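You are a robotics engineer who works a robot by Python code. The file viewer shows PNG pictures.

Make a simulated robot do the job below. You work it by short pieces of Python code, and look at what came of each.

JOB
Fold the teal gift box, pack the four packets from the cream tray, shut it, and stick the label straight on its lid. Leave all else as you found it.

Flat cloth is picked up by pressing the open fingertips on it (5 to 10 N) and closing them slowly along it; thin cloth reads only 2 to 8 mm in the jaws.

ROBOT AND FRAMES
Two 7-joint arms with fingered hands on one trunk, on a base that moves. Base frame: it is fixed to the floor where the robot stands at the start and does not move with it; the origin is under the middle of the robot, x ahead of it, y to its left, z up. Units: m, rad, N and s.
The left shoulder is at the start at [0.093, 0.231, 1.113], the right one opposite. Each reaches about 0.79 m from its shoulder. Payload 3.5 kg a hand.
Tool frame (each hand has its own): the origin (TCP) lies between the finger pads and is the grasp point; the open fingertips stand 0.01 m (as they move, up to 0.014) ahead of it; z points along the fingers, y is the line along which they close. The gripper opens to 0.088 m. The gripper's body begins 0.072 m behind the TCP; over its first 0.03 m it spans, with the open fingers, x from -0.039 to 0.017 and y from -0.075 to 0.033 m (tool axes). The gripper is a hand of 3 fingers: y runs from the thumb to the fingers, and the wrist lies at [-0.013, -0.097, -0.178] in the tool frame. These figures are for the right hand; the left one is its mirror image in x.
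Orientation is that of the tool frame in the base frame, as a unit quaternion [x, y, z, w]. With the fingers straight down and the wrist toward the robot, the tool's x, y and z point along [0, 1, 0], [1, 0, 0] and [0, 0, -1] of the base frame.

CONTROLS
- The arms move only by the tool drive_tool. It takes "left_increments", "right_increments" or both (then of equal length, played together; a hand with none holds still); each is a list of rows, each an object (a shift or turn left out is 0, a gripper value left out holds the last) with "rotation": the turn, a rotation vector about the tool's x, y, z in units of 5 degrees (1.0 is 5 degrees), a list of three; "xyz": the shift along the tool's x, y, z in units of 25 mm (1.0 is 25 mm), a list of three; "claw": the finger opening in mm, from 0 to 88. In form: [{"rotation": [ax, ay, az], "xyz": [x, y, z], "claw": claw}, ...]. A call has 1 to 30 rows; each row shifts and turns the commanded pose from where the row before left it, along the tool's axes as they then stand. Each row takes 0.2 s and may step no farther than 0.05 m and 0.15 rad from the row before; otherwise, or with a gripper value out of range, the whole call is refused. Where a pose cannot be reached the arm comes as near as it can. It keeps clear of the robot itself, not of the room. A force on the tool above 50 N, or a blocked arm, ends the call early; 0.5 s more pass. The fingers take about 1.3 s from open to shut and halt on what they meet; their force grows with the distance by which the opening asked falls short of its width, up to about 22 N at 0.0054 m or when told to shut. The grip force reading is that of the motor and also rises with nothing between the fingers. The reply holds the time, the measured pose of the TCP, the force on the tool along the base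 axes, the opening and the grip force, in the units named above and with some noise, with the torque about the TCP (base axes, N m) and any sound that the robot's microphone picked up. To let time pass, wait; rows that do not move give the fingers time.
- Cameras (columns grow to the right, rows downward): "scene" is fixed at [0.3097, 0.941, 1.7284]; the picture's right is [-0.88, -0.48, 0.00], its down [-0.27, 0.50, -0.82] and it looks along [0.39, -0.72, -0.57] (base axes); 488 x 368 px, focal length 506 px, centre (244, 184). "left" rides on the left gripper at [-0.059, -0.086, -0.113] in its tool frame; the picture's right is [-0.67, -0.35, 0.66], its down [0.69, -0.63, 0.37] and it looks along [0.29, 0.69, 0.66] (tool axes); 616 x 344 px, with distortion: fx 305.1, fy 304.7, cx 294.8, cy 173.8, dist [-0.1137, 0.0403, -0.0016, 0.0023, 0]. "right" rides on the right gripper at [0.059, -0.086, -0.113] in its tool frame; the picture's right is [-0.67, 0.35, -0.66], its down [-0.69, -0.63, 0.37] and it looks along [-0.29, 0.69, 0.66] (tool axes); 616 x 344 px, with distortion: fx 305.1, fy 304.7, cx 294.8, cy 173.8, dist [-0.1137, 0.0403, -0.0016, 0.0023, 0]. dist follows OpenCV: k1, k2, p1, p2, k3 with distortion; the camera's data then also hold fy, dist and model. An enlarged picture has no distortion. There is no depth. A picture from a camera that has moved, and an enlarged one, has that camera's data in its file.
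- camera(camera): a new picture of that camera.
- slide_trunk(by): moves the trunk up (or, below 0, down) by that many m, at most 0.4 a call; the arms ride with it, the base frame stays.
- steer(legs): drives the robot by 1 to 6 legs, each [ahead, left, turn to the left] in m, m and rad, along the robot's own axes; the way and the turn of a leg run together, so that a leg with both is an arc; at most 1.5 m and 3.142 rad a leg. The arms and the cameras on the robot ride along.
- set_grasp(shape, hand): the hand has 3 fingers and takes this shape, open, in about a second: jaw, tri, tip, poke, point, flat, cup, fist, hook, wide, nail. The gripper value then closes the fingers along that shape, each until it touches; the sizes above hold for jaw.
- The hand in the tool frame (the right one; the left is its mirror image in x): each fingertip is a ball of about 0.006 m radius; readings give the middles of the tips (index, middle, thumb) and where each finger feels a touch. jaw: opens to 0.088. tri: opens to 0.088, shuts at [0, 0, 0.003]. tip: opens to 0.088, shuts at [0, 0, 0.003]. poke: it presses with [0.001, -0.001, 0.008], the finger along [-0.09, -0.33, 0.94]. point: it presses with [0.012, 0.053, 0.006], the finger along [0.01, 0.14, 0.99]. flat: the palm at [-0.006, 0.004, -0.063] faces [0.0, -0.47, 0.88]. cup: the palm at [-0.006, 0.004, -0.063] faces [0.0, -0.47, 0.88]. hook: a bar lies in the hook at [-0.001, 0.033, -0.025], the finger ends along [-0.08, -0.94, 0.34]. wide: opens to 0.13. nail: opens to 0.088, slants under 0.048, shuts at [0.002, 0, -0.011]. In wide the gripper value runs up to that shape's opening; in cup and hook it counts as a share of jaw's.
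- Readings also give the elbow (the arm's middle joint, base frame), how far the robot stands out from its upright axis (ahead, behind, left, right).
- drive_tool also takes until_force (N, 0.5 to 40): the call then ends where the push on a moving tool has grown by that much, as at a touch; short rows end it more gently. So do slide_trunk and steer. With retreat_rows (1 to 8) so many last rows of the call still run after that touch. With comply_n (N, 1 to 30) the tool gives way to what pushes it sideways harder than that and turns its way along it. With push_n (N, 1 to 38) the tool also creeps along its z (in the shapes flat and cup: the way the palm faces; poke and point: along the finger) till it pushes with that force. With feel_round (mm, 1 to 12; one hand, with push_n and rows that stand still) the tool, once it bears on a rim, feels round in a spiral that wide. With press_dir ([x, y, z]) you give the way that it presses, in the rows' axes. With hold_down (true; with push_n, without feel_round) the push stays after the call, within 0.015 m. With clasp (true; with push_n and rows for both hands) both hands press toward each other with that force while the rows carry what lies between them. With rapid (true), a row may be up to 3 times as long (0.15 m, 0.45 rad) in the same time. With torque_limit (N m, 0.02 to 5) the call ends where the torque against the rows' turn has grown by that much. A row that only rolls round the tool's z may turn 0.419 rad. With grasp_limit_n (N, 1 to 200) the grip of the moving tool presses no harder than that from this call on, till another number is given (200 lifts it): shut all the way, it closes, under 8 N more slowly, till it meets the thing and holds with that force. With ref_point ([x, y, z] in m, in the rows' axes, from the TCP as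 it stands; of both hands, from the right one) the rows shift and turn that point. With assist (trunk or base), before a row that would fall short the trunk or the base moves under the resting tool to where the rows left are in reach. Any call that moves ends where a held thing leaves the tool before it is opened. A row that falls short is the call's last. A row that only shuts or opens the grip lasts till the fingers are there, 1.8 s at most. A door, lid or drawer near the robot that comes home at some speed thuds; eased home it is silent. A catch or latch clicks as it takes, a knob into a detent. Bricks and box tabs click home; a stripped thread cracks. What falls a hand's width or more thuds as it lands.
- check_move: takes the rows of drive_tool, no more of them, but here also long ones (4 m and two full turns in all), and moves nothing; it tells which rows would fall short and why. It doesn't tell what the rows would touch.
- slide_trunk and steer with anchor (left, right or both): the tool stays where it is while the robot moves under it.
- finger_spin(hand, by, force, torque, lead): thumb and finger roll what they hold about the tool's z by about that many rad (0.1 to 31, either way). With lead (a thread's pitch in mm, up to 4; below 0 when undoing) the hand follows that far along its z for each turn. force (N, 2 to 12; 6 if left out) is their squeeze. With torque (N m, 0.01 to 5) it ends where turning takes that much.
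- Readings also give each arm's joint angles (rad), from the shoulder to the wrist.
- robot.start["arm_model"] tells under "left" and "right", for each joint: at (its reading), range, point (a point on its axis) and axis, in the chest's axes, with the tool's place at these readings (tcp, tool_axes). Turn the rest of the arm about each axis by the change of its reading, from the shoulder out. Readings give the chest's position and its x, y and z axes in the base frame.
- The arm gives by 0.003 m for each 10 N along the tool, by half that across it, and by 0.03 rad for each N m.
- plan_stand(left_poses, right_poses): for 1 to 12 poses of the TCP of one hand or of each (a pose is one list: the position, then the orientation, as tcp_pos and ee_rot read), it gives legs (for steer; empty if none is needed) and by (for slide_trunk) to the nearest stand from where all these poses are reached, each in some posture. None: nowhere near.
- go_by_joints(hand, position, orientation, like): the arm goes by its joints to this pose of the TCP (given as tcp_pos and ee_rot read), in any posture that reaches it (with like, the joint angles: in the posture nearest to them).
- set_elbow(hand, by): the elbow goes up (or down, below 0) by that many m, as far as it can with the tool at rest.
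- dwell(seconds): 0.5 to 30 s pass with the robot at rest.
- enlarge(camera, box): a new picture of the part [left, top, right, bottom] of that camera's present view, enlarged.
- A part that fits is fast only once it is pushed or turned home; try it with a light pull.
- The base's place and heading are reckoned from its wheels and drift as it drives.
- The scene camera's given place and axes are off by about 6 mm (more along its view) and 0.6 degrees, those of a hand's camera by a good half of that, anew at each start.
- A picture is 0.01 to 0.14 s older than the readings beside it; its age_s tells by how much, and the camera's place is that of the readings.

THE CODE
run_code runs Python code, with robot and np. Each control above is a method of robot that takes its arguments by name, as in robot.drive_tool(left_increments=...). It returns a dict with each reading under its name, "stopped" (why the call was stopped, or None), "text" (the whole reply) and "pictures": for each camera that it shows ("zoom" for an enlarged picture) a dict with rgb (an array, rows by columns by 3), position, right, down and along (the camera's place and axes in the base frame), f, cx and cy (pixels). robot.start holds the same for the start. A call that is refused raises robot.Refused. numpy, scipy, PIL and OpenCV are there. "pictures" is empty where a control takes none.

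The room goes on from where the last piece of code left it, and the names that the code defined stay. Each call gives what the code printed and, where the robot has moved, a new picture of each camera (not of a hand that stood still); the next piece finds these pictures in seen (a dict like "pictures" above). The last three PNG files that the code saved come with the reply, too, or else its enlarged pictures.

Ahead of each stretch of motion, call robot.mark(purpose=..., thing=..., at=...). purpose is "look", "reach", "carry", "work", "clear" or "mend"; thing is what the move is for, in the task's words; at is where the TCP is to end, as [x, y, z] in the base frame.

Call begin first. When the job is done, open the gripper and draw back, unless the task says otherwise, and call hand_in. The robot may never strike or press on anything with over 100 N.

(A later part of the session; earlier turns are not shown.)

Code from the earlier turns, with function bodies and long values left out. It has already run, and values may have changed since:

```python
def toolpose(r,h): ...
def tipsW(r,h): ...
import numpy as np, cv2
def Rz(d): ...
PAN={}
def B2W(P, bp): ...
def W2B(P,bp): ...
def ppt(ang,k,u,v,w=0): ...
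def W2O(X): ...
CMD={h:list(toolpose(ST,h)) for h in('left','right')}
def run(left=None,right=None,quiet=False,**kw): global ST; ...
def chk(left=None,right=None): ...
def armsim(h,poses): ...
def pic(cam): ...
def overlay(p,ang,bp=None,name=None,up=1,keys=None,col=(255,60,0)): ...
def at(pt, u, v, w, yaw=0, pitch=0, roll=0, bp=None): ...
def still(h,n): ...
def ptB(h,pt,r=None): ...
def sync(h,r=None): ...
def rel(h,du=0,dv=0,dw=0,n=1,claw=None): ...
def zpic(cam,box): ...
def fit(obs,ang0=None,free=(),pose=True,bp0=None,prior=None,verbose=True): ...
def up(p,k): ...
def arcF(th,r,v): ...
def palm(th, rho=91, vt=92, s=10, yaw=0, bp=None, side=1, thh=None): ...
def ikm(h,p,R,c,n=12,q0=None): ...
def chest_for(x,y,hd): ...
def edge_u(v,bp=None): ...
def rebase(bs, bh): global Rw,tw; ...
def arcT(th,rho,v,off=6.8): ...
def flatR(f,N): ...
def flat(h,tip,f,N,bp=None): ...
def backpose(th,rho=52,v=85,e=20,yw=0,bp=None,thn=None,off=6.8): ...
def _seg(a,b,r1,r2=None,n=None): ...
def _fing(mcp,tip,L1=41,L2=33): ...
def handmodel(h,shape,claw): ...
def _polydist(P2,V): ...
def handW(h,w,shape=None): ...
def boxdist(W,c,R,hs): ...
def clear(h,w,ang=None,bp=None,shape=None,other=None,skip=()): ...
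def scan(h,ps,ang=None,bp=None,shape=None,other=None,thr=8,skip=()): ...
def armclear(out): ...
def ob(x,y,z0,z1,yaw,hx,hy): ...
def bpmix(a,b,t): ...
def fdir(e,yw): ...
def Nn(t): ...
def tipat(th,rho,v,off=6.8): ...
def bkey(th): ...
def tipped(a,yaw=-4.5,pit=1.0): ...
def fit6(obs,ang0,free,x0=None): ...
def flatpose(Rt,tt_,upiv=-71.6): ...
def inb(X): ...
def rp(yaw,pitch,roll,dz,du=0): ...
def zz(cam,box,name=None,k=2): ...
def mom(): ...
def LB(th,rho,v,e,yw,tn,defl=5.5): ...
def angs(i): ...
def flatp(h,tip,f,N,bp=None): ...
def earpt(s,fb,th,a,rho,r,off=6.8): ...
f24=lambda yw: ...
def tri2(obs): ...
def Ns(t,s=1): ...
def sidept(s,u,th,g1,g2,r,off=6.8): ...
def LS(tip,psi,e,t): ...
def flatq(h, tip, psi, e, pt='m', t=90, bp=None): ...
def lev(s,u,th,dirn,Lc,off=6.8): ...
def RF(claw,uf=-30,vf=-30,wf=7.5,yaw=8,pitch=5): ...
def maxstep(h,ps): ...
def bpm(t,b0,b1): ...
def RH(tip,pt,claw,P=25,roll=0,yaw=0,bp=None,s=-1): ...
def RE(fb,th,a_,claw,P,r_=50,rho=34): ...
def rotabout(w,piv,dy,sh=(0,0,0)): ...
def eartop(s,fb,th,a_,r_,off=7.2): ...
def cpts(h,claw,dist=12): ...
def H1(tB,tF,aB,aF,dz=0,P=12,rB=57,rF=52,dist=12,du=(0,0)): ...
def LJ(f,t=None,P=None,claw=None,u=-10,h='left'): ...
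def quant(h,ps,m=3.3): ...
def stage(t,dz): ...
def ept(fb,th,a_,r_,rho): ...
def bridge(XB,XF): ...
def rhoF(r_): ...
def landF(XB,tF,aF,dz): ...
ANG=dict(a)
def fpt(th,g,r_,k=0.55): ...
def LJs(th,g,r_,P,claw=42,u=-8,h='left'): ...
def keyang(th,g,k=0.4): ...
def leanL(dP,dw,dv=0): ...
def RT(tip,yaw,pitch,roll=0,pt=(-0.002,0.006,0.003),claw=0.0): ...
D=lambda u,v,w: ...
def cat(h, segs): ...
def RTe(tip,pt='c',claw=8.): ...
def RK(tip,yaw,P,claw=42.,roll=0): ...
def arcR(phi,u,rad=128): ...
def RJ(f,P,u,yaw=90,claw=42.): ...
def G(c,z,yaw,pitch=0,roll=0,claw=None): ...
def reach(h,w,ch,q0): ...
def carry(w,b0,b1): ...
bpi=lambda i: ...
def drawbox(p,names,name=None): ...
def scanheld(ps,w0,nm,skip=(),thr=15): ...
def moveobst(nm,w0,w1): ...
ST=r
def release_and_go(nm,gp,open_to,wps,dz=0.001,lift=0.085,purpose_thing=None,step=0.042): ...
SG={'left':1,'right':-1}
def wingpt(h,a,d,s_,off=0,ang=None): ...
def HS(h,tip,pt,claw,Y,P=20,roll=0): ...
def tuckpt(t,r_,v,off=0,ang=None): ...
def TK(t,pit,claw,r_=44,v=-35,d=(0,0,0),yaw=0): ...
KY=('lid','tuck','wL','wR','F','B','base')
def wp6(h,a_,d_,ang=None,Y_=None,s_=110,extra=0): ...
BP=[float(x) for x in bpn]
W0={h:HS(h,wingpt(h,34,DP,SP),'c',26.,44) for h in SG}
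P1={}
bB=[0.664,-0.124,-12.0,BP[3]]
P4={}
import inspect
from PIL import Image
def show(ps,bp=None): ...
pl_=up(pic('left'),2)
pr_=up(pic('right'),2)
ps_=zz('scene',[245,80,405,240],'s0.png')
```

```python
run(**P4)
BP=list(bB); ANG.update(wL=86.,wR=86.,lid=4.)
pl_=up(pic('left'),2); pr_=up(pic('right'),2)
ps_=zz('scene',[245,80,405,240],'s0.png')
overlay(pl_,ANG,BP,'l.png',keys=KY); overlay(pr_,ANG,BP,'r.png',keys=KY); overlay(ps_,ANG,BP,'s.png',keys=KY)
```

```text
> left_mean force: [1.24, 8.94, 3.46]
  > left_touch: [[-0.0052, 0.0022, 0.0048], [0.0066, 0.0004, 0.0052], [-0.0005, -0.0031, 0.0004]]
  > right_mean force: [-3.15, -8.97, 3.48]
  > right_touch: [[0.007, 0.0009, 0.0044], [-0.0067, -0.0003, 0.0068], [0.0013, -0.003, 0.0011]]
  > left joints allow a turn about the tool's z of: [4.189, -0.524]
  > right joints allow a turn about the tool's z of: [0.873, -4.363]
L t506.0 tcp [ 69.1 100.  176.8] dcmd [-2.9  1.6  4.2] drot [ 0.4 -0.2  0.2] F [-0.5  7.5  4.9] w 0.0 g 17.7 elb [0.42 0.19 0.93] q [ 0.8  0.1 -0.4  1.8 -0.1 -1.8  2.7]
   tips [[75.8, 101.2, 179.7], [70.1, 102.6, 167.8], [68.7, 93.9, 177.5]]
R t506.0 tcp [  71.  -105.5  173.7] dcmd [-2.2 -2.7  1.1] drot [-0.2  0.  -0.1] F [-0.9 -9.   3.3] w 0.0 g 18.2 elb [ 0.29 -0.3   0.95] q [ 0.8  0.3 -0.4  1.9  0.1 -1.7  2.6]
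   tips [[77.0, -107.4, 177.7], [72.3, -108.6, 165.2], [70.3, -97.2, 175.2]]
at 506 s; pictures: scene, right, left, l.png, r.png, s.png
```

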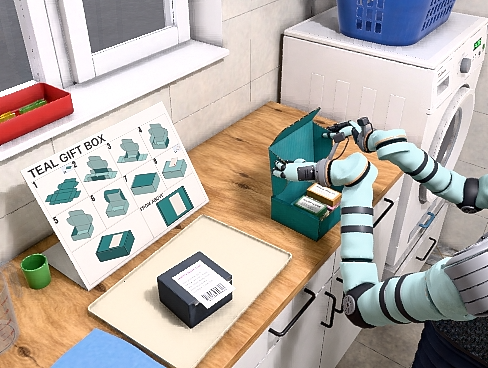

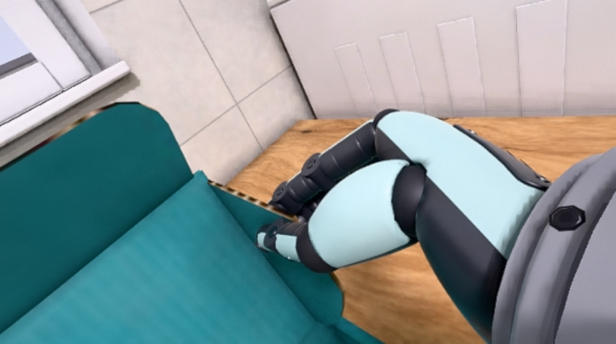

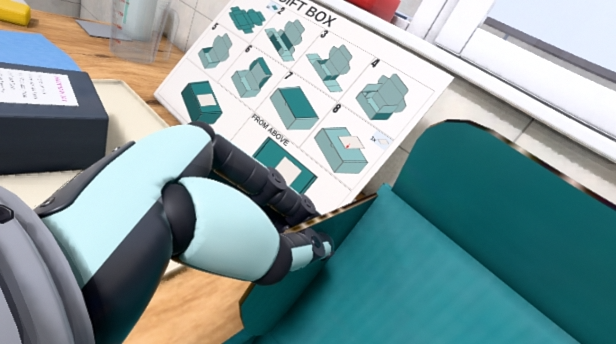

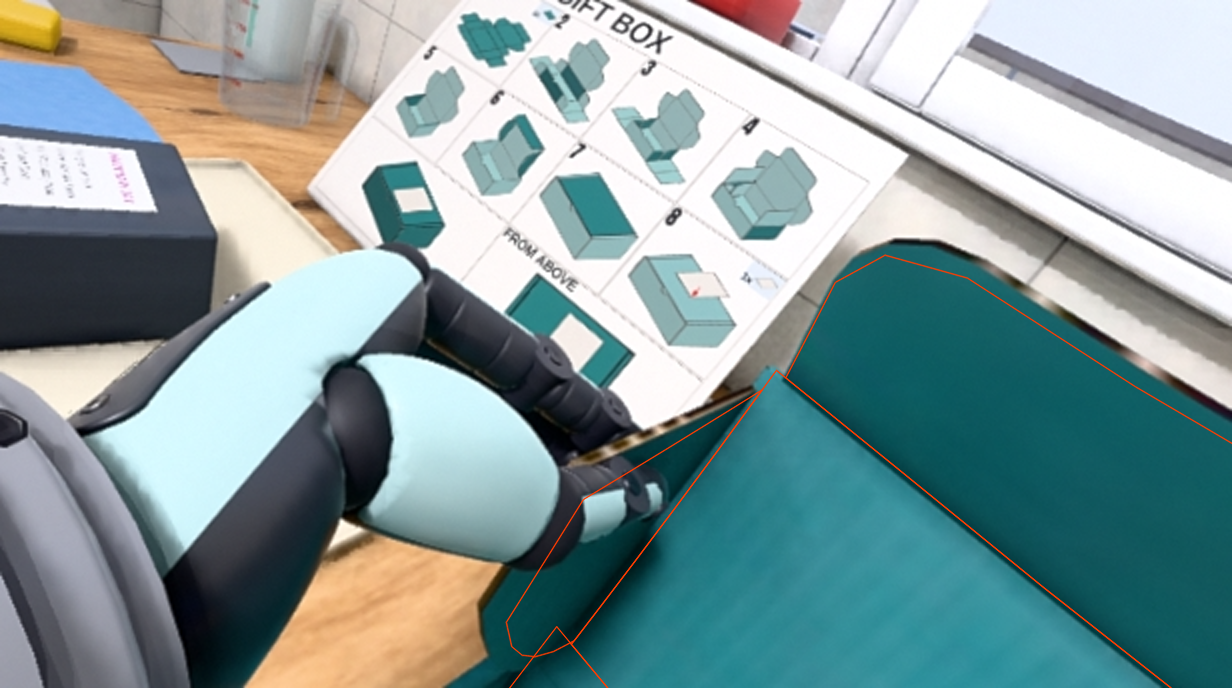

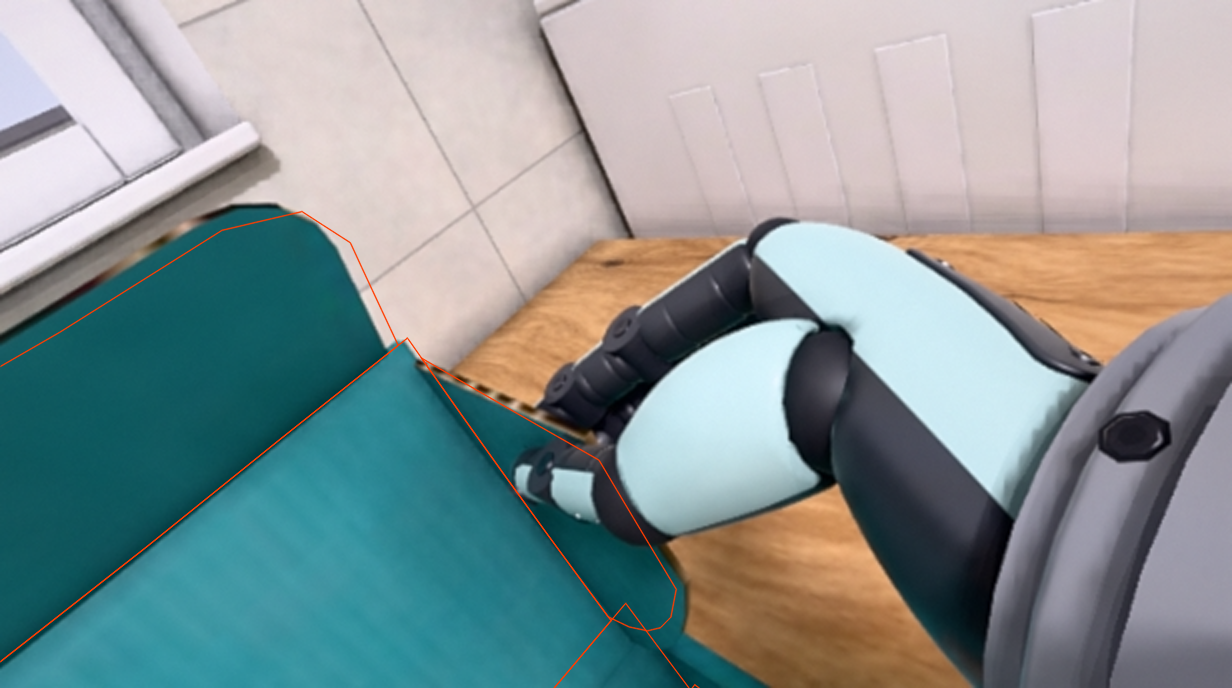

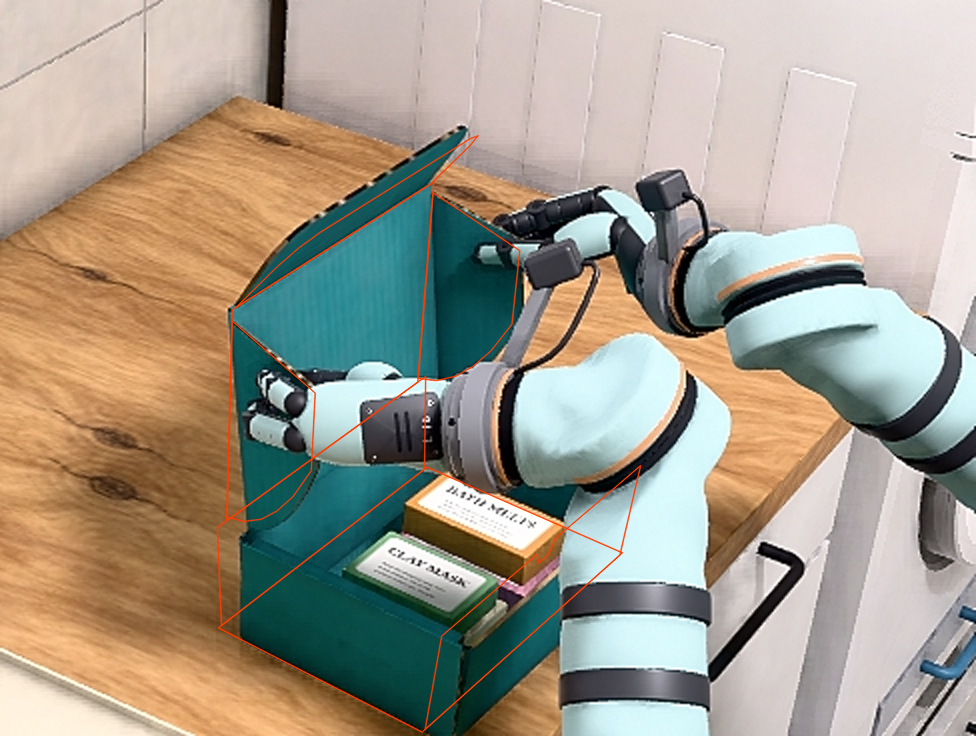

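```python
ps_=zz('scene',[255,95,375,245],'s.png')
print(ps_['rgb'].shape)
print(PAN['tuck'] if 'tuck' in PAN else PAN.keys()); print(PAN['wL']); print(PAN['F']); print(PAN['lid'])
```

```text
(736, 976, 3)
('lid', (280, 0), (0, -1), [(280, -94), (280, 94), (322, 92.5), (336, 86), (342, 72), (342, -72), (336, -86), (322, -92.5)])
('lid', (0, 97.2), (1, 0), [(143, 97.2), (146, 110), (154, 123), (165, 134), (180, 145), (203, 157), (253, 157), (273, 97.2)])
('base', (-71.6, 0), (0, 1), [(-71.6, -106), (-71.6, 106), (-140, 106), (-140, 10), (-131, 5), (-131, -5), (-140, -10), (-140, -106)])
('B', (140.2, 0), (0, -1), [(140.2, -97.2), (140.2, 97.2), (280, 97.2), (280, -97.2)])
at 506 s; pictures: s.png
```

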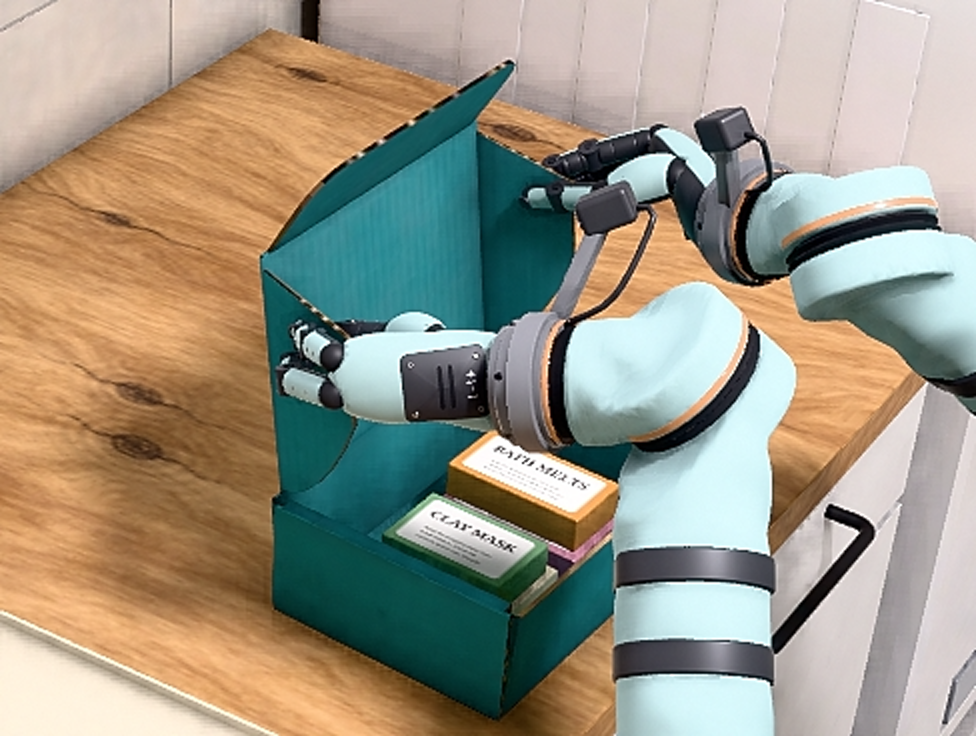

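```python
obs=[(ps_,'base',(71.6,109,0),274,607),(ps_,'base',(-71.6,109,0),497,718),(ps_,'F',(-140,106,0),513,616),
(ps_,'lid',(280,97.2,0),263,257),(ps_,'lid',(280,-97.2,0),477,121),(ps_,'B',(140.2,106,0),276,499),
(pl_,'lid',(280,97.2,0),772,372),(pl_,'wL',(253,157,0),569,465),(pr_,'lid',(280,-97.2,0),403,342),(pr_,'wR',(253,-157,0),592,443),
(pl_,'tuck',(342,72,0),968,258),(pr_,'tuck',(342,-72,0),197,222),(ps_,'tuck',(336,-86,0),510,61)]
bp_,an_=fit(obs,ANG,('lid','wL','wR','tuck'))
print(bp_,an_)
overlay(pl_,an_,bp_,'l.png',keys=KY); overlay(pr_,an_,bp_,'r.png',keys=KY); overlay(ps_,an_,bp_,'s.png',keys=KY)
```

```text
pose [  0.648  -0.121 -11.408   0.881] d [-15.5   3.1   0.6] ang {'F': 86.4, 'B': 85.5, 'eBL': 90.0, 'eFL': 90.0, 'oL': 90.0, 'sL': 72.0, 'iL': 108.0, 'lid': -2.9, 'eBR': 90.0, 'eFR': 90.0, 'oR': 90.0, 'sR': 76.0, 'iR': 104.0, 'tuck': 36.1, 'wL': 80.5, 'wR': 85.8} res [-0.6  0.9 -1.1  1.   1.8  0.5 -0.   0.9 -1.2  0.1 -2.   1.2 -0.2 -0.2  0.2 -0.1  0.4 -0.1 -0.6 -0.5  2.5 -0.   0.6 -1.1  1.5  0.4]
[np.float64(0.6484648312531663), np.float64(-0.12090745931653046), np.float64(-11.407944629681069), 0.8806445960604489] {'F': 86.4, 'B': 85.5, 'eBL': 90.0, 'eFL': 90.0, 'oL': 90.0, 'sL': 72.0, 'iL': 108.0, 'lid': np.float64(-2.9121934135333074), 'eBR': 90.0, 'eFR': 90.0, 'oR': 90.0, 'sR': 76.0, 'iR': 104.0, 'tuck': np.float64(36.14852777219411), 'wL': np.float64(80.52613013302661), 'wR': np.float64(85.81095464754553)}
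at 506 s; pictures: l.png, r.png, s.png
```

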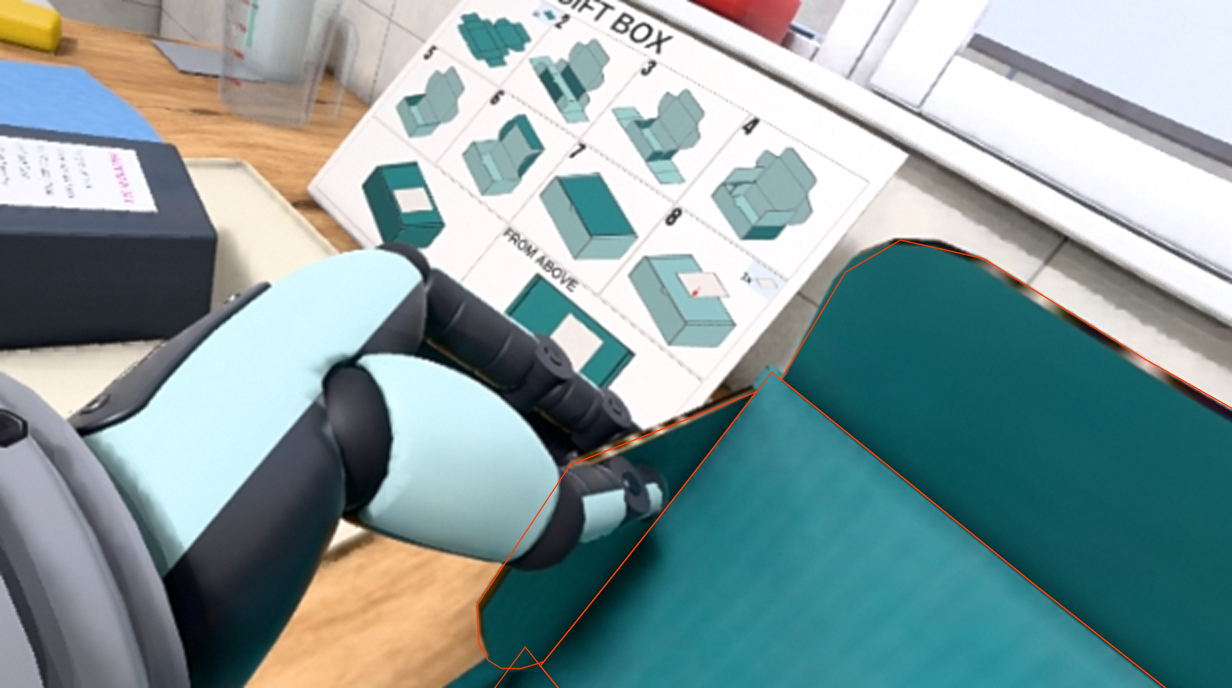

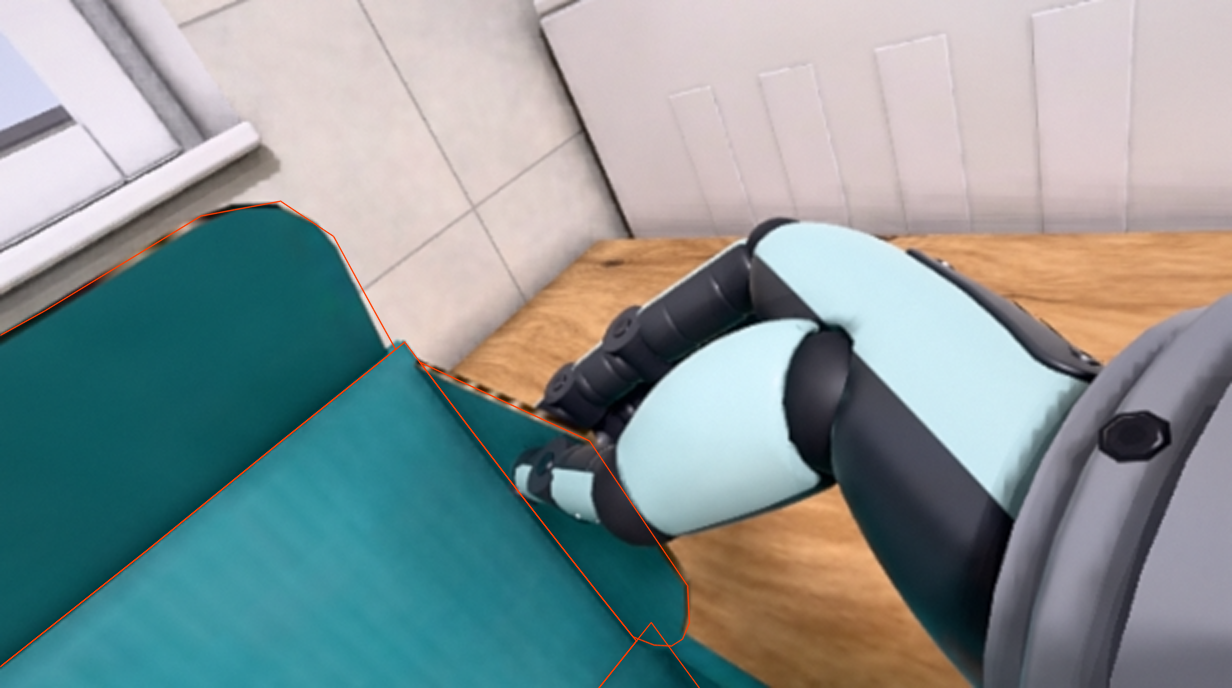

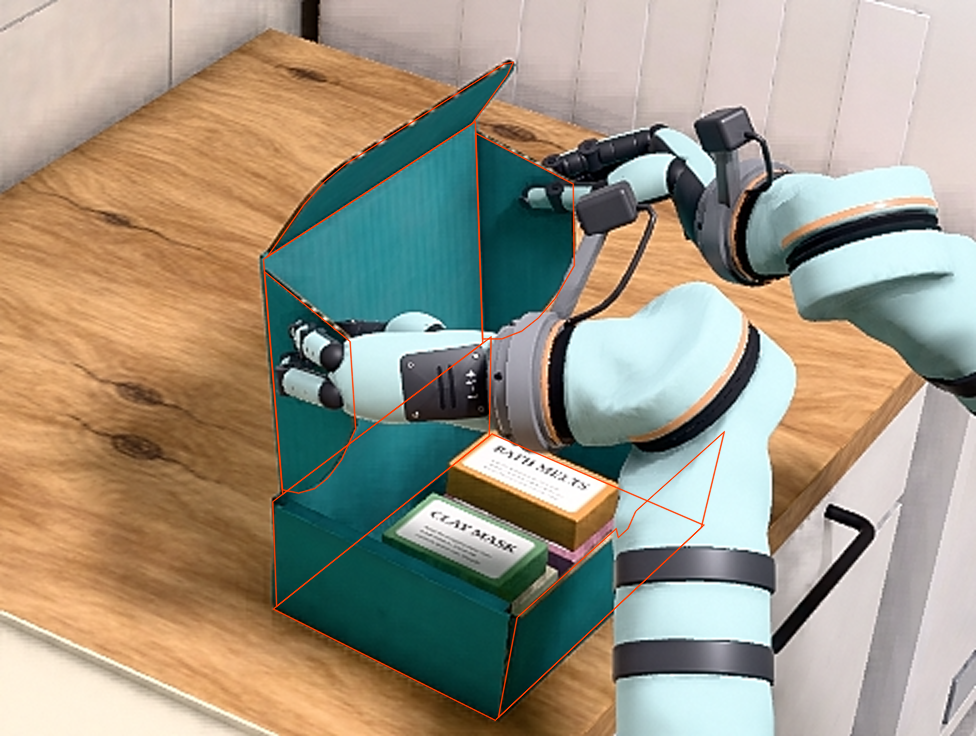

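```python
BP=[float(x) for x in bp_]; ANG={k:float(v) for k,v in an_.items()}
np.set_printoptions(precision=1)
def wingco(h,p,ang=None):
    ang=ang or ANG;a=ang['wL' if h=='left' else 'wR']
    o=wingpt(h,a,0,0,0,ang);es=wingpt(h,a,0,1,0,ang)-o;ed=wingpt(h,a,1,0,0,ang)-o;eo=wingpt(h,a,0,0,1,ang)-o
    q=np.array(p)-o;return np.array([q@es,q@ed,q@eo])
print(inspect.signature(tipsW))
for h in ('left','right'):
    p,R=toolpose(ST,h)
    T=[W2B(p+R@np.array(t),BP) for t in ST[h+'_fingertips']]
    print(h,[ (t.round(1).tolist(),wingco(h,t).round(1).tolist()) for t in T])
    print(' raw',np.array(ST[h+'_fingertips'])*1000)
    print(' touch',[wingco(h,W2B(p+R@np.array(t),BP)) for t in ST[h+'_touch']])
    print(' cmd',W2B(CMD[h][0],BP),'meas',W2B(p,BP))
print('hinge',ppt(ANG,'lid',140.2,0,0), edge_u(-109),edge_u(109))
```

```text
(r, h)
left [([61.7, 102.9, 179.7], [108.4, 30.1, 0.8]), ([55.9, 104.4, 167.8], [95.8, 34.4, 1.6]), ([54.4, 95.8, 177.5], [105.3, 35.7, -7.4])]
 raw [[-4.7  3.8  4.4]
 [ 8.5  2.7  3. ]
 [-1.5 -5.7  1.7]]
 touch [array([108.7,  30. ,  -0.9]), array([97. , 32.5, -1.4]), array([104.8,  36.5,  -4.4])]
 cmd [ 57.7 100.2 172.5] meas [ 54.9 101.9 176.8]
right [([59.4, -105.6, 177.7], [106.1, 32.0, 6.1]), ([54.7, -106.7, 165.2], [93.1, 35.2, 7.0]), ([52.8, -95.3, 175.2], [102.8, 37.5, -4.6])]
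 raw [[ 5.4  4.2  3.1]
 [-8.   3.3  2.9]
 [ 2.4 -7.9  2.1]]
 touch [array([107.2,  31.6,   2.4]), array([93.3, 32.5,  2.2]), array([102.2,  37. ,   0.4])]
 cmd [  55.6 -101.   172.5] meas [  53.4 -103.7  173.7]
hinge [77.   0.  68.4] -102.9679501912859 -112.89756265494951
at 506 s; pictures: none, as the robot has not moved
```

```python
OFF0={'left':1.6,'right':6.6}; STAT={'left':np.array([1.1,-1.3,1.7]),'right':np.zeros(3)}
def clasp(h,lid,a_,d_,s_,claw,Y,extra=2.7,rad=0.0,P=20):
    an=dict(ANG,lid=lid)
    p=wingpt(h,a_,d_,s_,OFF0[h]-extra,an)
    hg=ppt(an,'lid',140.2,0,0);r=p-hg;r[1]=0;p=p-rad*r/np.linalg.norm(r)
    return HS(h,p-STAT[h],'i',float(claw),Y,P)
S0={'left':(80.5,30.1,108.4),'right':(85.8,32.0,106.1)}
PA={}
N=10
for h in ('left','right'):
    a0_,d0_,s0_=S0[h]
    st=clasp(h,-2.9,a0_,d0_,s0_,0,66,extra=2.7,rad=1.0)
    dif=CMD[h][0]-st[0];print(h,'dif',dif*1000,np.degrees(np.arccos((np.trace(CMD[h][1].T@st[1])-1)/2)))
    ps=[]
    cl=[6,12,18,24,30,36,42,46,50,50]
    Ys=[64,59,52,44,36,28,20,13,8,6]
    for i in range(N):
        t=(66-Ys[i])/60
        w=clasp(h,-2.9+8*(i+1)/N,a0_+(93-a0_)*min(1,(i+1)/7),d0_-4.5*t,s0_,cl[i],Ys[i],rad=1.0)
        ps.append((w[0]+dif*max(0,1-(i+1)/3),w[1],w[2]))
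    PA[h]=ps+[ps[-1]]*2
    show(ps)
chk(**PA)
for h in PA:
    for i in (3,6,9):
        print(h,i,end=' ');print(scan(h,[PA[h][i]],dict(ANG,lid=-2.9+8*(i+1)/N,wL=80.5+12.5*min(1,(i+1)/7),wR=85.8+7.2*min(1,(i+1)/7)),BP))
```

```text
left dif [ 2.8  0.4 -0.5] 0.5920553703175646
[ 53.9  96.4 172.5] z [0.84, -0.41, -0.34] y [0.44, 0.9, 0.0] 6.0
[ 49.8  93.2 172.4] z [0.81, -0.48, -0.34] y [0.52, 0.86, 0.0] 12.0
[ 45.1  90.7 172.2] z [0.74, -0.58, -0.34] y [0.62, 0.79, 0.0] 18.0
[ 40.9  89.3 171.9] z [0.65, -0.68, -0.34] y [0.72, 0.69, 0.0] 24.0
[ 36.4  88.8 171.6] z [0.55, -0.76, -0.34] y [0.81, 0.59, 0.0] 30.0
[ 31.8  89.2 171.2] z [0.44, -0.83, -0.34] y [0.88, 0.47, 0.0] 36.0
[ 27.3  90.5 170.9] z [0.32, -0.88, -0.34] y [0.94, 0.34, 0.0] 42.0
[ 23.9  93.2 170.5] z [0.21, -0.92, -0.34] y [0.97, 0.22, 0.0] 46.0
[ 20.6  95.4 170.2] z [0.13, -0.93, -0.34] y [0.99, 0.14, 0.0] 50.0
[ 19.3  96.5 169.8] z [0.1, -0.93, -0.34] y [0.99, 0.1, 0.0] 50.0
right dif [ 1.3 -0.9 -0.1] 0.5920553703187958
[ 52.2 -97.7 172.3] z [0.84, 0.41, -0.34] y [0.44, -0.9, 0.0] 6.0
[ 48.5 -94.9 172.1] z [0.81, 0.48, -0.34] y [0.52, -0.86, 0.0] 12.0
[ 44.2 -92.9 171.8] z [0.74, 0.58, -0.34] y [0.62, -0.79, 0.0] 18.0
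[ 40.  -91.9 171.4] z [0.65, 0.68, -0.34] y [0.72, -0.69, 0.0] 24.0
[ 35.4 -91.8 171.1] z [0.55, 0.76, -0.34] y [0.81, -0.59, 0.0] 30.0
[ 30.8 -92.5 170.7] z [0.44, 0.83, -0.34] y [0.88, -0.47, 0.0] 36.0
[ 26.2 -94.1 170.4] z [0.32, 0.88, -0.34] y [0.94, -0.34, 0.0] 42.0
[ 22.8 -96.8 170. ] z [0.21, 0.92, -0.34] y [0.97, -0.22, 0.0] 46.0
[ 19.6 -99.  169.6] z [0.13, 0.93, -0.34] y [0.99, -0.14, 0.0] 50.0
[  18.3 -100.1  169.2] z [0.1, 0.93, -0.34] y [0.99, -0.1, 0.0] 50.0
12 rows; every row is in reach
left fingertips at the last pose, as now bent (base frame): [[0.689, -0.036, 1.056], [0.689, -0.031, 1.043], [0.679, -0.033, 1.054]]
right fingertips at the last pose, as now bent (base frame): [[0.652, -0.219, 1.054], [0.65, -0.223, 1.041], [0.641, -0.218, 1.051]]
left 3 left near: index-wL -6@0, middle-wL -3@0
None
left 6 left near: index-wL -7@0, middle-wL -3@0
None
left 9 left near: index-wL -7@0, middle-wL -3@0
None
right 3 right near: index-wR -3@0, middle-wR 1@0, thumb-wR 8@0
None
right 6 right near: index-wR -3@0, middle-wR 1@0
None
right 9 right near: index-wR -3@0, middle-wR 1@0
None
at 506 s; pictures: scene
```

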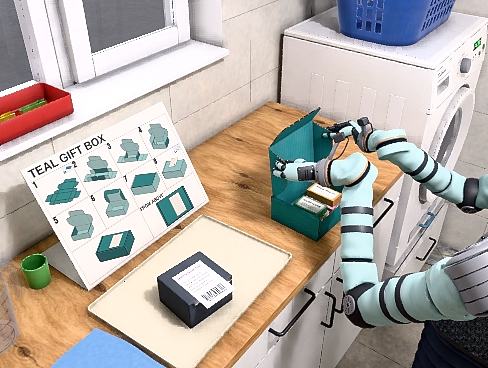

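```python
robot.mark(purpose='work',thing='lid wings of the teal gift box',at=[float(x) for x in PA['right'][-1][0]])
run(**PA)
ANG.update(lid=5.,wL=93.,wR=93.)
def views(an=None,bp=None,box=[255,95,375,245]):
    global pl_,pr_,ps_
    pl_=up(pic('left'),2); pr_=up(pic('right'),2); ps_=zz('scene',box,'s0.png')
    an=an or ANG;bp=bp or BP
    overlay(pl_,an,bp,'l.png',keys=KY); overlay(pr_,an,bp,'r.png',keys=KY); overlay(ps_,an,bp,'s.png',keys=KY)
views()
```

```text
> left_mean force: [0.37, 2.61, 1.08]
  > left_touch: [[-0.008, 0.0337, 0.0097], -, -]
  > right_mean force: [-0.06, -2.35, -0.26]
  > right_touch: [[0.0089, 0.0339, 0.0103], -, -]
  > left joints allow a turn about the tool's z of: [0.524, -1.92]
  > right joints allow a turn about the tool's z of: [1.92, -1.745]
L t508.9 tcp [ 17.8  96.7 172.5] dcmd [-1.5  0.2  2.6] drot [-0.2 -0.1 -0.1] F [-0.3  2.7  0.2] w 0.0512 g 0.1 elb [0.5 0.4 1. ] q [ 0.7  0.8 -0.4  1.9  1.1 -0.8  1.8]
   tips [[50.1, 94.8, 175.6], [48.2, 100.1, 163.2], [-13.7, 92.0, 171.4]]
R t508.9 tcp [  18.  -102.1  168.5] dcmd [-0.3 -2.  -0.8] drot [ 0.   0.1 -0.1] F [ 0.  -2.5  0.1] w 0.0497 g 0.0 elb [ 0.2 -0.5  1.1] q [ 1.   1.  -0.7  1.7  1.8 -0.5  1.1]
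   tips [[49.9, -101.0, 172.3], [48.8, -105.5, 159.0], [-12.7, -97.5, 167.6]]
at 509 s; pictures: scene, right, left, l.png, r.png, s.png
```

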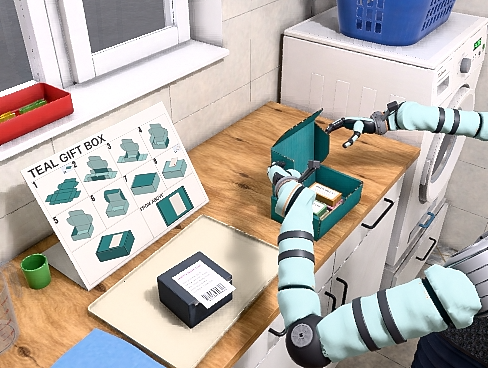

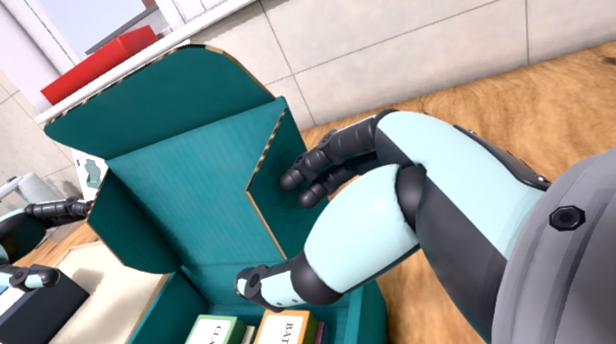

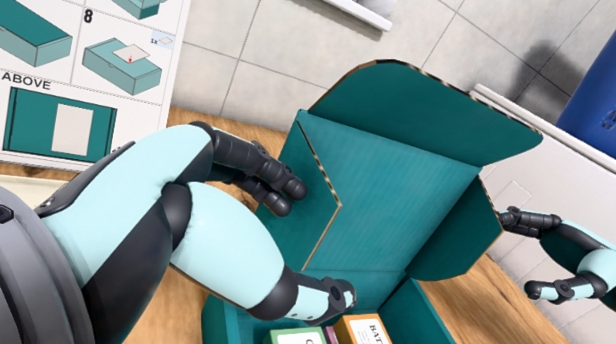

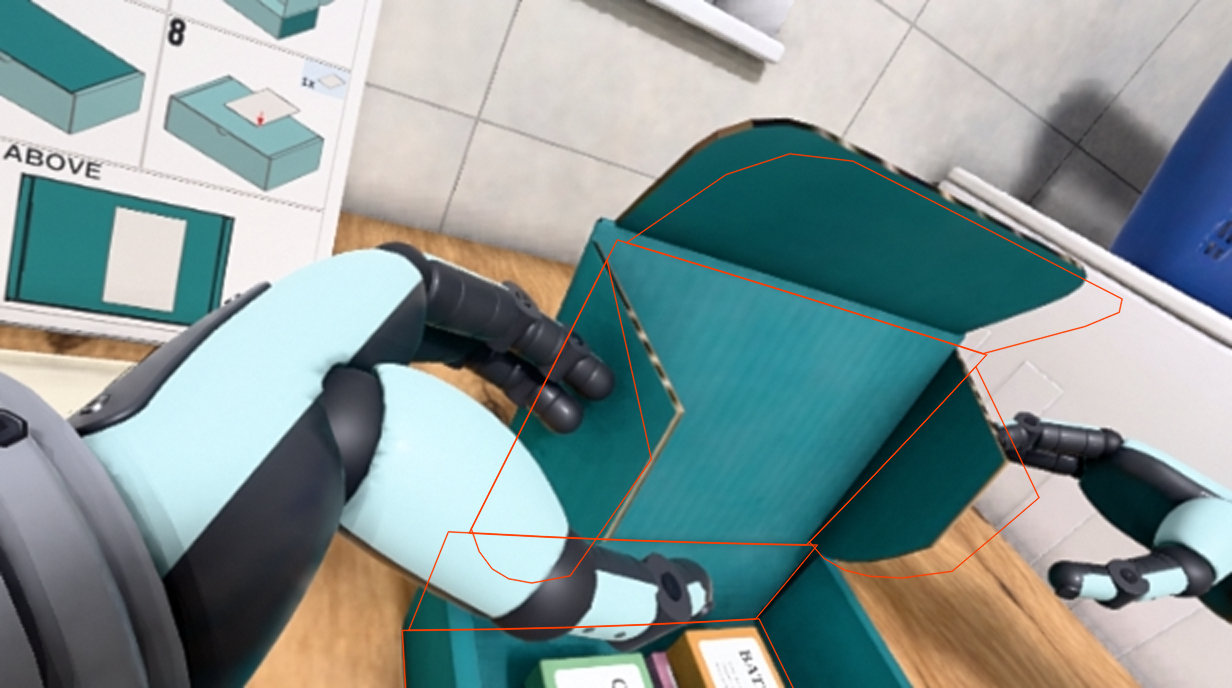

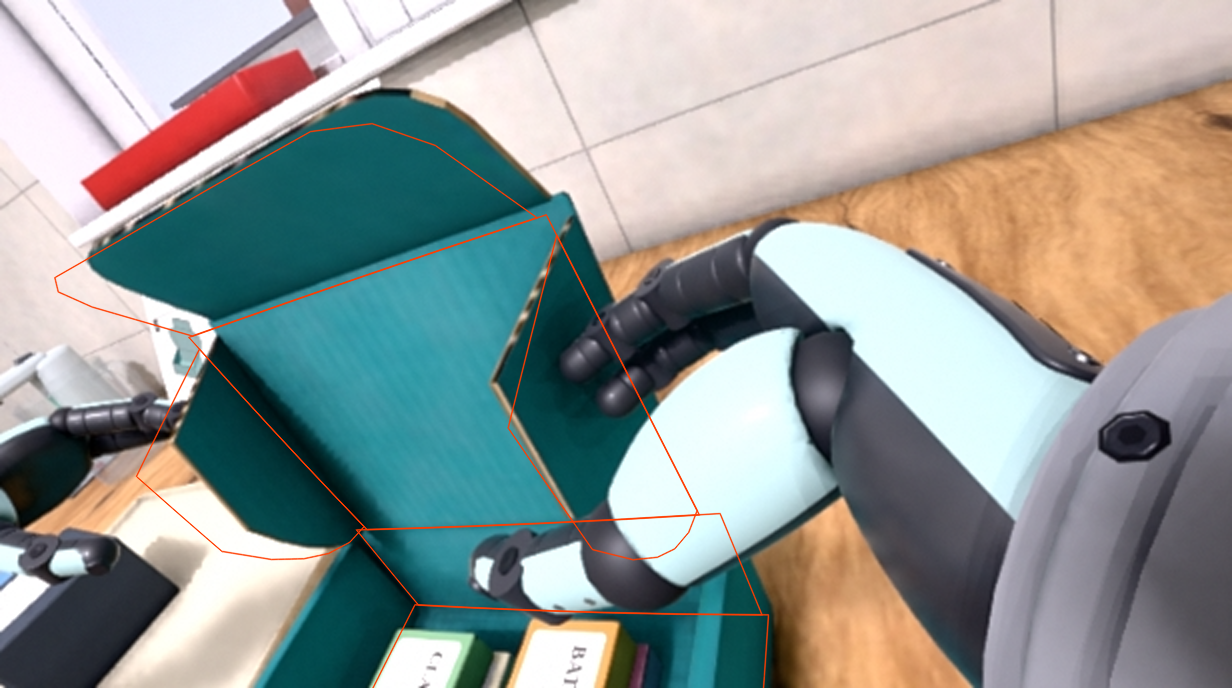

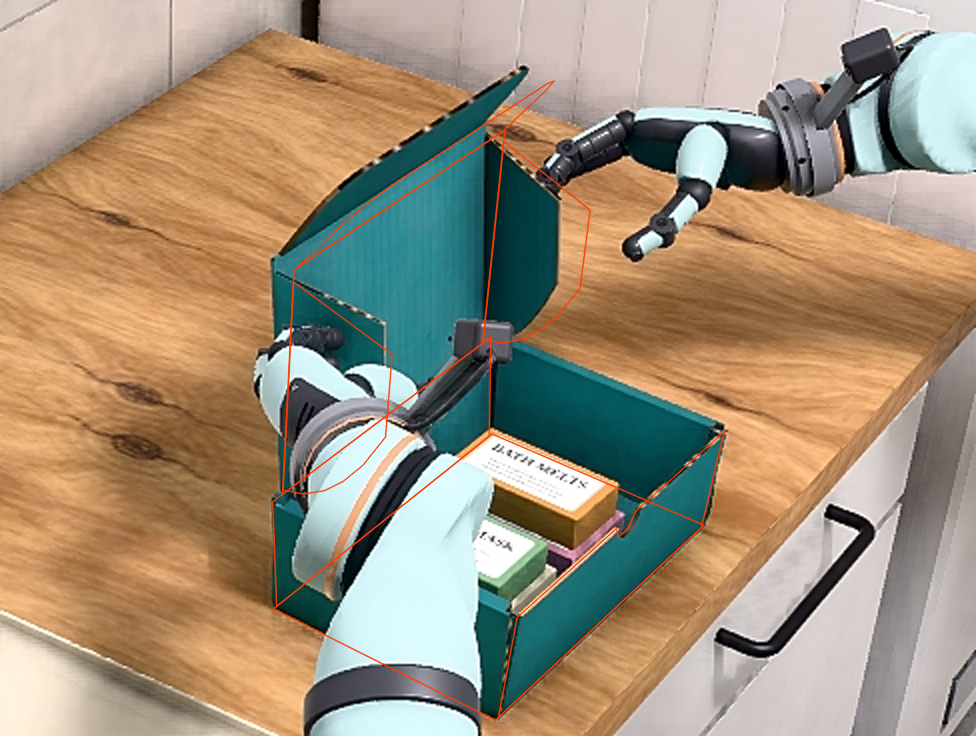

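```python
obs=[(ps_,'base',(71.6,109,0),274,607),(ps_,'base',(-71.6,109,0),497,718),(ps_,'F',(-140,106,0),513,616),(ps_,'F',(-140,-106,0),722,431),
(ps_,'lid',(280,97.2,0),275,260),(ps_,'lid',(280,-97.2,0),486,124),(ps_,'wL',(253,157,0),386,322),(ps_,'wR',(253,-157,0),560,197),
(pl_,'lid',(280,97.2,0),603,220),(pl_,'lid',(280,-97.2,0),963,336),(pl_,'wL',(253,157,0),681,409),(pl_,'wR',(253,-157,0),1007,459),
(pr_,'lid',(280,-97.2,0),564,196),(pr_,'lid',(280,97.2,0),213,320),(pr_,'wR',(253,-157,0),495,382),(pr_,'wL',(253,157,0),175,439),
(ps_,'tuck',(336,-86,0),524,67)]
bp_,an_=fit(obs,ANG,('lid','wL','wR','tuck'))
BP=[float(x) for x in bp_]; ANG={k:float(v) for k,v in an_.items()}
def tipinfo():
    for h in ('left','right'):
        p,R=toolpose(ST,h)
        T=[W2B(p+R@np.array(t),BP) for t in ST[h+'_fingertips']]
        print(h,[ (t.round(1).tolist(),wingco(h,t).round(1).tolist()) for t in T[:2]])
tipinfo()
```

```text
pose [  0.6  -0.1 -11.3   0.9] d [ 1.1 -1.3  0.1] ang {'F': 86.4, 'B': 85.5, 'eBL': 90.0, 'eFL': 90.0, 'oL': 90.0, 'sL': 72.0, 'iL': 108.0, 'lid': -0.5, 'eBR': 90.0, 'eFR': 90.0, 'oR': 90.0, 'sR': 76.0, 'iR': 104.0, 'tuck': 36.8, 'wL': 106.5, 'wR': 102.6} res [-0.9 -0.1 -1.4 -0.1  1.5 -0.5  0.3 -0.8 -1.7  0.  -1.8 -1.2 -0.3  0.5  0.1  1.3  0.6 -0.2  0.4  0.   1.9  0.3  1.7  0.9  0.1 -0.7 -0.3 -0.5 -1.4 -0.5 -1.4 -0.3  0.4 -0.4]
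left [([49.0, 95.8, 175.6], [104.4, 36.1, 9.3]), ([47.0, 101.2, 163.2], [91.9, 35.4, 14.6])]
right [([48.4, -100.0, 172.3], [101.0, 36.0, 10.9]), ([47.3, -104.4, 159.0], [87.6, 35.0, 15.2])]
at 509 s; pictures: none, as the robot has not moved
```

```python
def lidfr(lid):
    an=dict(ANG,lid=lid);o=ppt(an,'lid',140.2,0,0)
    return o,ppt(an,'lid',141.2,0,0)-o,ppt(an,'lid',140.2,0,-1)-o
def STR(h,lid,s_,n_,v_,Y,claw,P=20,pt='t',stat=True):
    # point given in the lid frame: s along lid, n outward of lid, |v|
    o,es,en=lidfr(lid);ein=np.array([0,-SG[h],0.])
    T=o+s_*es+n_*en+np.array([0,SG[h]*v_,0.])
    if stat: T=T-STAT[h]
    c,s=np.cos(np.radians(Y)),np.sin(np.radians(Y))
    y=c*en-s*ein;z0=c*ein+s*en
    z=np.cos(np.radians(P))*z0-np.sin(np.radians(P))*es
    R=Rz(BP[2])@np.stack([np.cross(y,z),y,z],1)
    q={'i':[-0.005*SG[h],0.005+claw/2000,0.002],'t':[0,-0.0065-claw/2000,0.002]}[pt]
    return (B2W(T,BP)-R@np.array(q),R,float(claw))
def wnv(a,d,off):
    a=np.radians(a);return -d*np.sin(a)+off*np.cos(a),97.2+d*np.cos(a)+off*np.sin(a)
def lidco(p,lid=None):
    o,es,en=lidfr(ANG['lid'] if lid is None else lid);q=np.array(p)-o;return np.array([q@es,q@en,p[1]])
STAT={'left':np.array([-1.0,-1.3,2.2]),'right':np.array([0,-0.5,-0.5])}
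for h in ('left','right'):
    p,R=toolpose(ST,h)
    print(h,[lidco(W2B(p+R@np.array(t),BP)) for t in ST[h+'_fingertips']])
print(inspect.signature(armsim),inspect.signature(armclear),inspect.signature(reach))
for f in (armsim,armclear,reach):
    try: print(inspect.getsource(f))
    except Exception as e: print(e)
```

```text
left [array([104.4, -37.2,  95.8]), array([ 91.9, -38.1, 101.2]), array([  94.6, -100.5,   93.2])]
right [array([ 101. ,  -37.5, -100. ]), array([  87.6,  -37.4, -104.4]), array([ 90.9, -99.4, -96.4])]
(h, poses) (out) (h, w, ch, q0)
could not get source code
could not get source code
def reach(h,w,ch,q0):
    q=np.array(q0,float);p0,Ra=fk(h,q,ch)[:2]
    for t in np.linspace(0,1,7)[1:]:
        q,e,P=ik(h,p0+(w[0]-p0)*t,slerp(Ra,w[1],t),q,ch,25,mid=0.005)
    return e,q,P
at 509 s; pictures: none, as the robot has not moved
```

```python
def mkswap(h,P=20,s_=106,Yf=-25):
    lid=ANG['lid'];ps=[]
    s0=lidco(W2B(toolpose(ST,h)[0]+toolpose(ST,h)[1]@np.array(ST[h+'_fingertips'][0]),BP))[0]
    for k,(n_,v_,Y) in enumerate([(-37,104,4),(-32.5,115,0),(-24,126,-6),(-8,132,-13),(10,129,-19),(24,120,-24)]):
        ps.append(STR(h,lid,s0+(s_-s0)*max(0,k-1)/4,n_,v_,Y,50,20+(P-20)*(k+1)/6,'i'))
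    ps.append(STR(h,lid,s_,-28,135,Yf,47,P))
    for a,ex in ((60,0),(72,0.7),(84,1.2),(93,1.5),(97,1.5)):
        n_,v_=wnv(a,42,8-ex);ps.append(STR(h,lid,s_,n_,v_,Yf,47,P))
    return ps
def mkarc(h,lids,P=20,s0=106,s1=99,Yf=-25,a=97,claw=47):
    n_,v_=wnv(a,42,6.5)
    return [STR(h,l,s0+(s1-s0)*min(1,(i+1)/6),n_,v_,Yf,claw,P) for i,l in enumerate(lids)]
LIDS=[3,8,14,20,26,32,38,44,49,52]
for P_ in (20,30):
    PS_={h:mkswap(h,P_) for h in ('left','right')}
    PB={h:mkarc(h,LIDS,P_) for h in ('left','right')}
    print('P',P_)
    r=chk(left=PS_['left']+PB['left'],right=PS_['right']+PB['right'])
    for h in PS_:
        out=armsim(h,PS_[h]+PB[h]);print(h,armclear(out))
PS_={h:mkswap(h,20) for h in ('left','right')};PB={h:mkarc(h,LIDS,20) for h in ('left','right')}
for h in ('right',):
    show(PS_[h]);show(PB[h])
    for i,a in enumerate([92,75,55,52,52,52,52,60,72,84,93,97]):
        print(i,end=' ');scan(h,[PS_[h][i]],dict(ANG,wL=a,wR=a),BP)
    for i,l in enumerate(LIDS):
        print('lid',l,end=' ');scan(h,[PB[h][i]],dict(ANG,wL=97,wR=97,lid=l),BP)
```

```text
P 20
22 rows; right hand would fall short: row 6, 7 (row 6: the arm is stretched; short by 0.013 m and 0.07 rad; another posture of the arm reaches the last pose; with assist the robot looks for a place from which the rows are in reach)
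left fingertips at the last pose, as now bent (base frame): [[0.672, -0.055, 1.027], [0.684, -0.052, 1.02], [0.644, -0.019, 0.983]]
right fingertips at the last pose, as now bent (base frame): [[0.644, -0.192, 1.028], [0.654, -0.199, 1.02], [0.606, -0.214, 0.984]]
left max err 0.000 end q [ 0.6  0.4 -0.1  1.6  1.9 -1.1 -0.1] elbow [0.4 0.3 0.9] dryer 0.799
  arm clearance {'counter': (53, 21)}
left None
right max err 0.022 end q [ 0.8  0.3  0.2  1.3  2.1 -1.6 -0.1] elbow [ 0.3 -0.3  0.9] dryer 0.189
  arm clearance {}
right None
P 30
22 rows; right hand would fall short: row 6 (row 6: the arm is stretched; short by 0.01 m and 0.052 rad; another posture of the arm reaches the last pose; with assist the robot looks for a place from which the rows are in reach)
left fingertips at the last pose, as now bent (base frame): [[0.672, -0.056, 1.026], [0.684, -0.051, 1.021], [0.644, -0.019, 0.983]]
right fingertips at the last pose, as now bent (base frame): [[0.644, -0.191, 1.027], [0.655, -0.2, 1.021], [0.606, -0.214, 0.984]]
left max err 0.000 end q [ 0.6  0.5 -0.2  1.7  1.7 -0.9 -0. ] elbow [0.4 0.3 0.9] dryer 0.797
  arm clearance {}
left None
right max err 0.020 end q [ 0.7  0.3  0.1  1.5  1.9 -1.4 -0.1] elbow [ 0.3 -0.3  0.9] dryer 0.197
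  arm clearance {}
right None
[  18.5 -105.   171.4] z [0.04, 0.94, -0.35] y [0.99, -0.07, -0.09] 50.0
[  23.2 -118.1  171. ] z [-0.03, 0.94, -0.34] y [1.0, 0.0, -0.09] 50.0
[  32.3 -132.2  171.4] z [-0.13, 0.93, -0.33] y [0.99, 0.1, -0.09] 50.0
[  49.4 -141.7  171.2] z [-0.24, 0.92, -0.32] y [0.97, 0.22, -0.08] 50.0
[  68.6 -141.7  170.7] z [-0.33, 0.89, -0.31] y [0.94, 0.33, -0.08] 50.0
[  83.9 -135.   170.7] z [-0.41, 0.86, -0.31] y [0.91, 0.41, -0.08] 50.0
[  86.3 -123.5  175.2] z [-0.43, 0.85, -0.31] y [0.9, 0.42, -0.08] 47.0
[  81.9 -113.7  175.5] z [-0.43, 0.85, -0.31] y [0.9, 0.42, -0.08] 47.0
[  76.6 -105.6  176. ] z [-0.43, 0.85, -0.31] y [0.9, 0.42, -0.08] 47.0
[ 73.2 -96.9 176.3] z [-0.43, 0.85, -0.31] y [0.9, 0.42, -0.08] 47.0
[ 72.  -90.  176.4] z [-0.43, 0.85, -0.31] y [0.9, 0.42, -0.08] 47.0
[ 71.8 -87.1 176.4] z [-0.43, 0.85, -0.31] y [0.9, 0.42, -0.08] 47.0
[ 65.3 -87.1 174.7] z [-0.41, 0.85, -0.33] y [0.91, 0.42, -0.02] 47.0
[ 56.1 -87.1 172.2] z [-0.38, 0.85, -0.37] y [0.9, 0.42, 0.06] 47.0
[ 45.7 -87.1 168.3] z [-0.34, 0.85, -0.4] y [0.89, 0.42, 0.15] 47.0
[ 35.8 -87.1 163.3] z [-0.29, 0.85, -0.44] y [0.87, 0.42, 0.24] 47.0
[ 26.5 -87.1 157.4] z [-0.24, 0.85, -0.46] y [0.84, 0.42, 0.33] 47.0
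[ 18.1 -87.1 150.6] z [-0.19, 0.85, -0.49] y [0.8, 0.42, 0.42] 47.0
[  9.9 -87.1 144. ] z [-0.14, 0.85, -0.5] y [0.76, 0.42, 0.5] 47.0
[  2.4 -87.1 136.6] z [-0.09, 0.85, -0.52] y [0.7, 0.42, 0.58] 47.0
[ -3.2 -87.1 129.8] z [-0.04, 0.85, -0.52] y [0.65, 0.42, 0.64] 47.0
[ -6.3 -87.1 125.5] z [-0.02, 0.85, -0.52] y [0.61, 0.42, 0.67] 47.0
0 right near: index-wR 0@0, middle-wR 5@0
1 right near: index-wR 1@0, middle-wR 5@0
2 right near: index-wR 3@0, middle-wR 6@0
3 right near: none
4 right near: none
5 right near: none
6 right near: thumb-wR 5@0
7 right near: thumb-wR 1@0
8 right near: thumb-wR 0@0
9 right near: thumb-wR -1@0, index-lid 5@0, middle-lid 7@0
10 right near: thumb-wR -1@0, index-lid 4@0, middle-lid 6@0
11 right near: thumb-wR -1@0, index-lid 4@0, middle-lid 6@0
lid 3 right near: thumb-wR -1@0, index-lid 4@0, middle-lid 6@0
lid 8 right near: thumb-wR -1@0, index-lid 4@0, middle-lid 6@0
lid 14 right near: thumb-wR -1@0, index-lid 4@0, middle-lid 6@0
lid 20 right near: thumb-wR -1@0, index-lid 4@0, middle-lid 6@0
lid 26 right near: thumb-wR -1@0, index-lid 4@0, middle-lid 6@0
lid 32 right near: thumb-wR -1@0, index-lid 4@0, middle-lid 6@0
lid 38 right near: thumb-wR -1@0, index-lid 4@0, middle-lid 6@0
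lid 44 right near: thumb-wR -1@0, index-lid 4@0, middle-lid 6@0
lid 49 right near: thumb-wR -1@0, index-lid 4@0, middle-lid 6@0
lid 52 right near: thumb-wR -1@0, index-lid 4@0, middle-lid 6@0
at 509 s; pictures: scene
```

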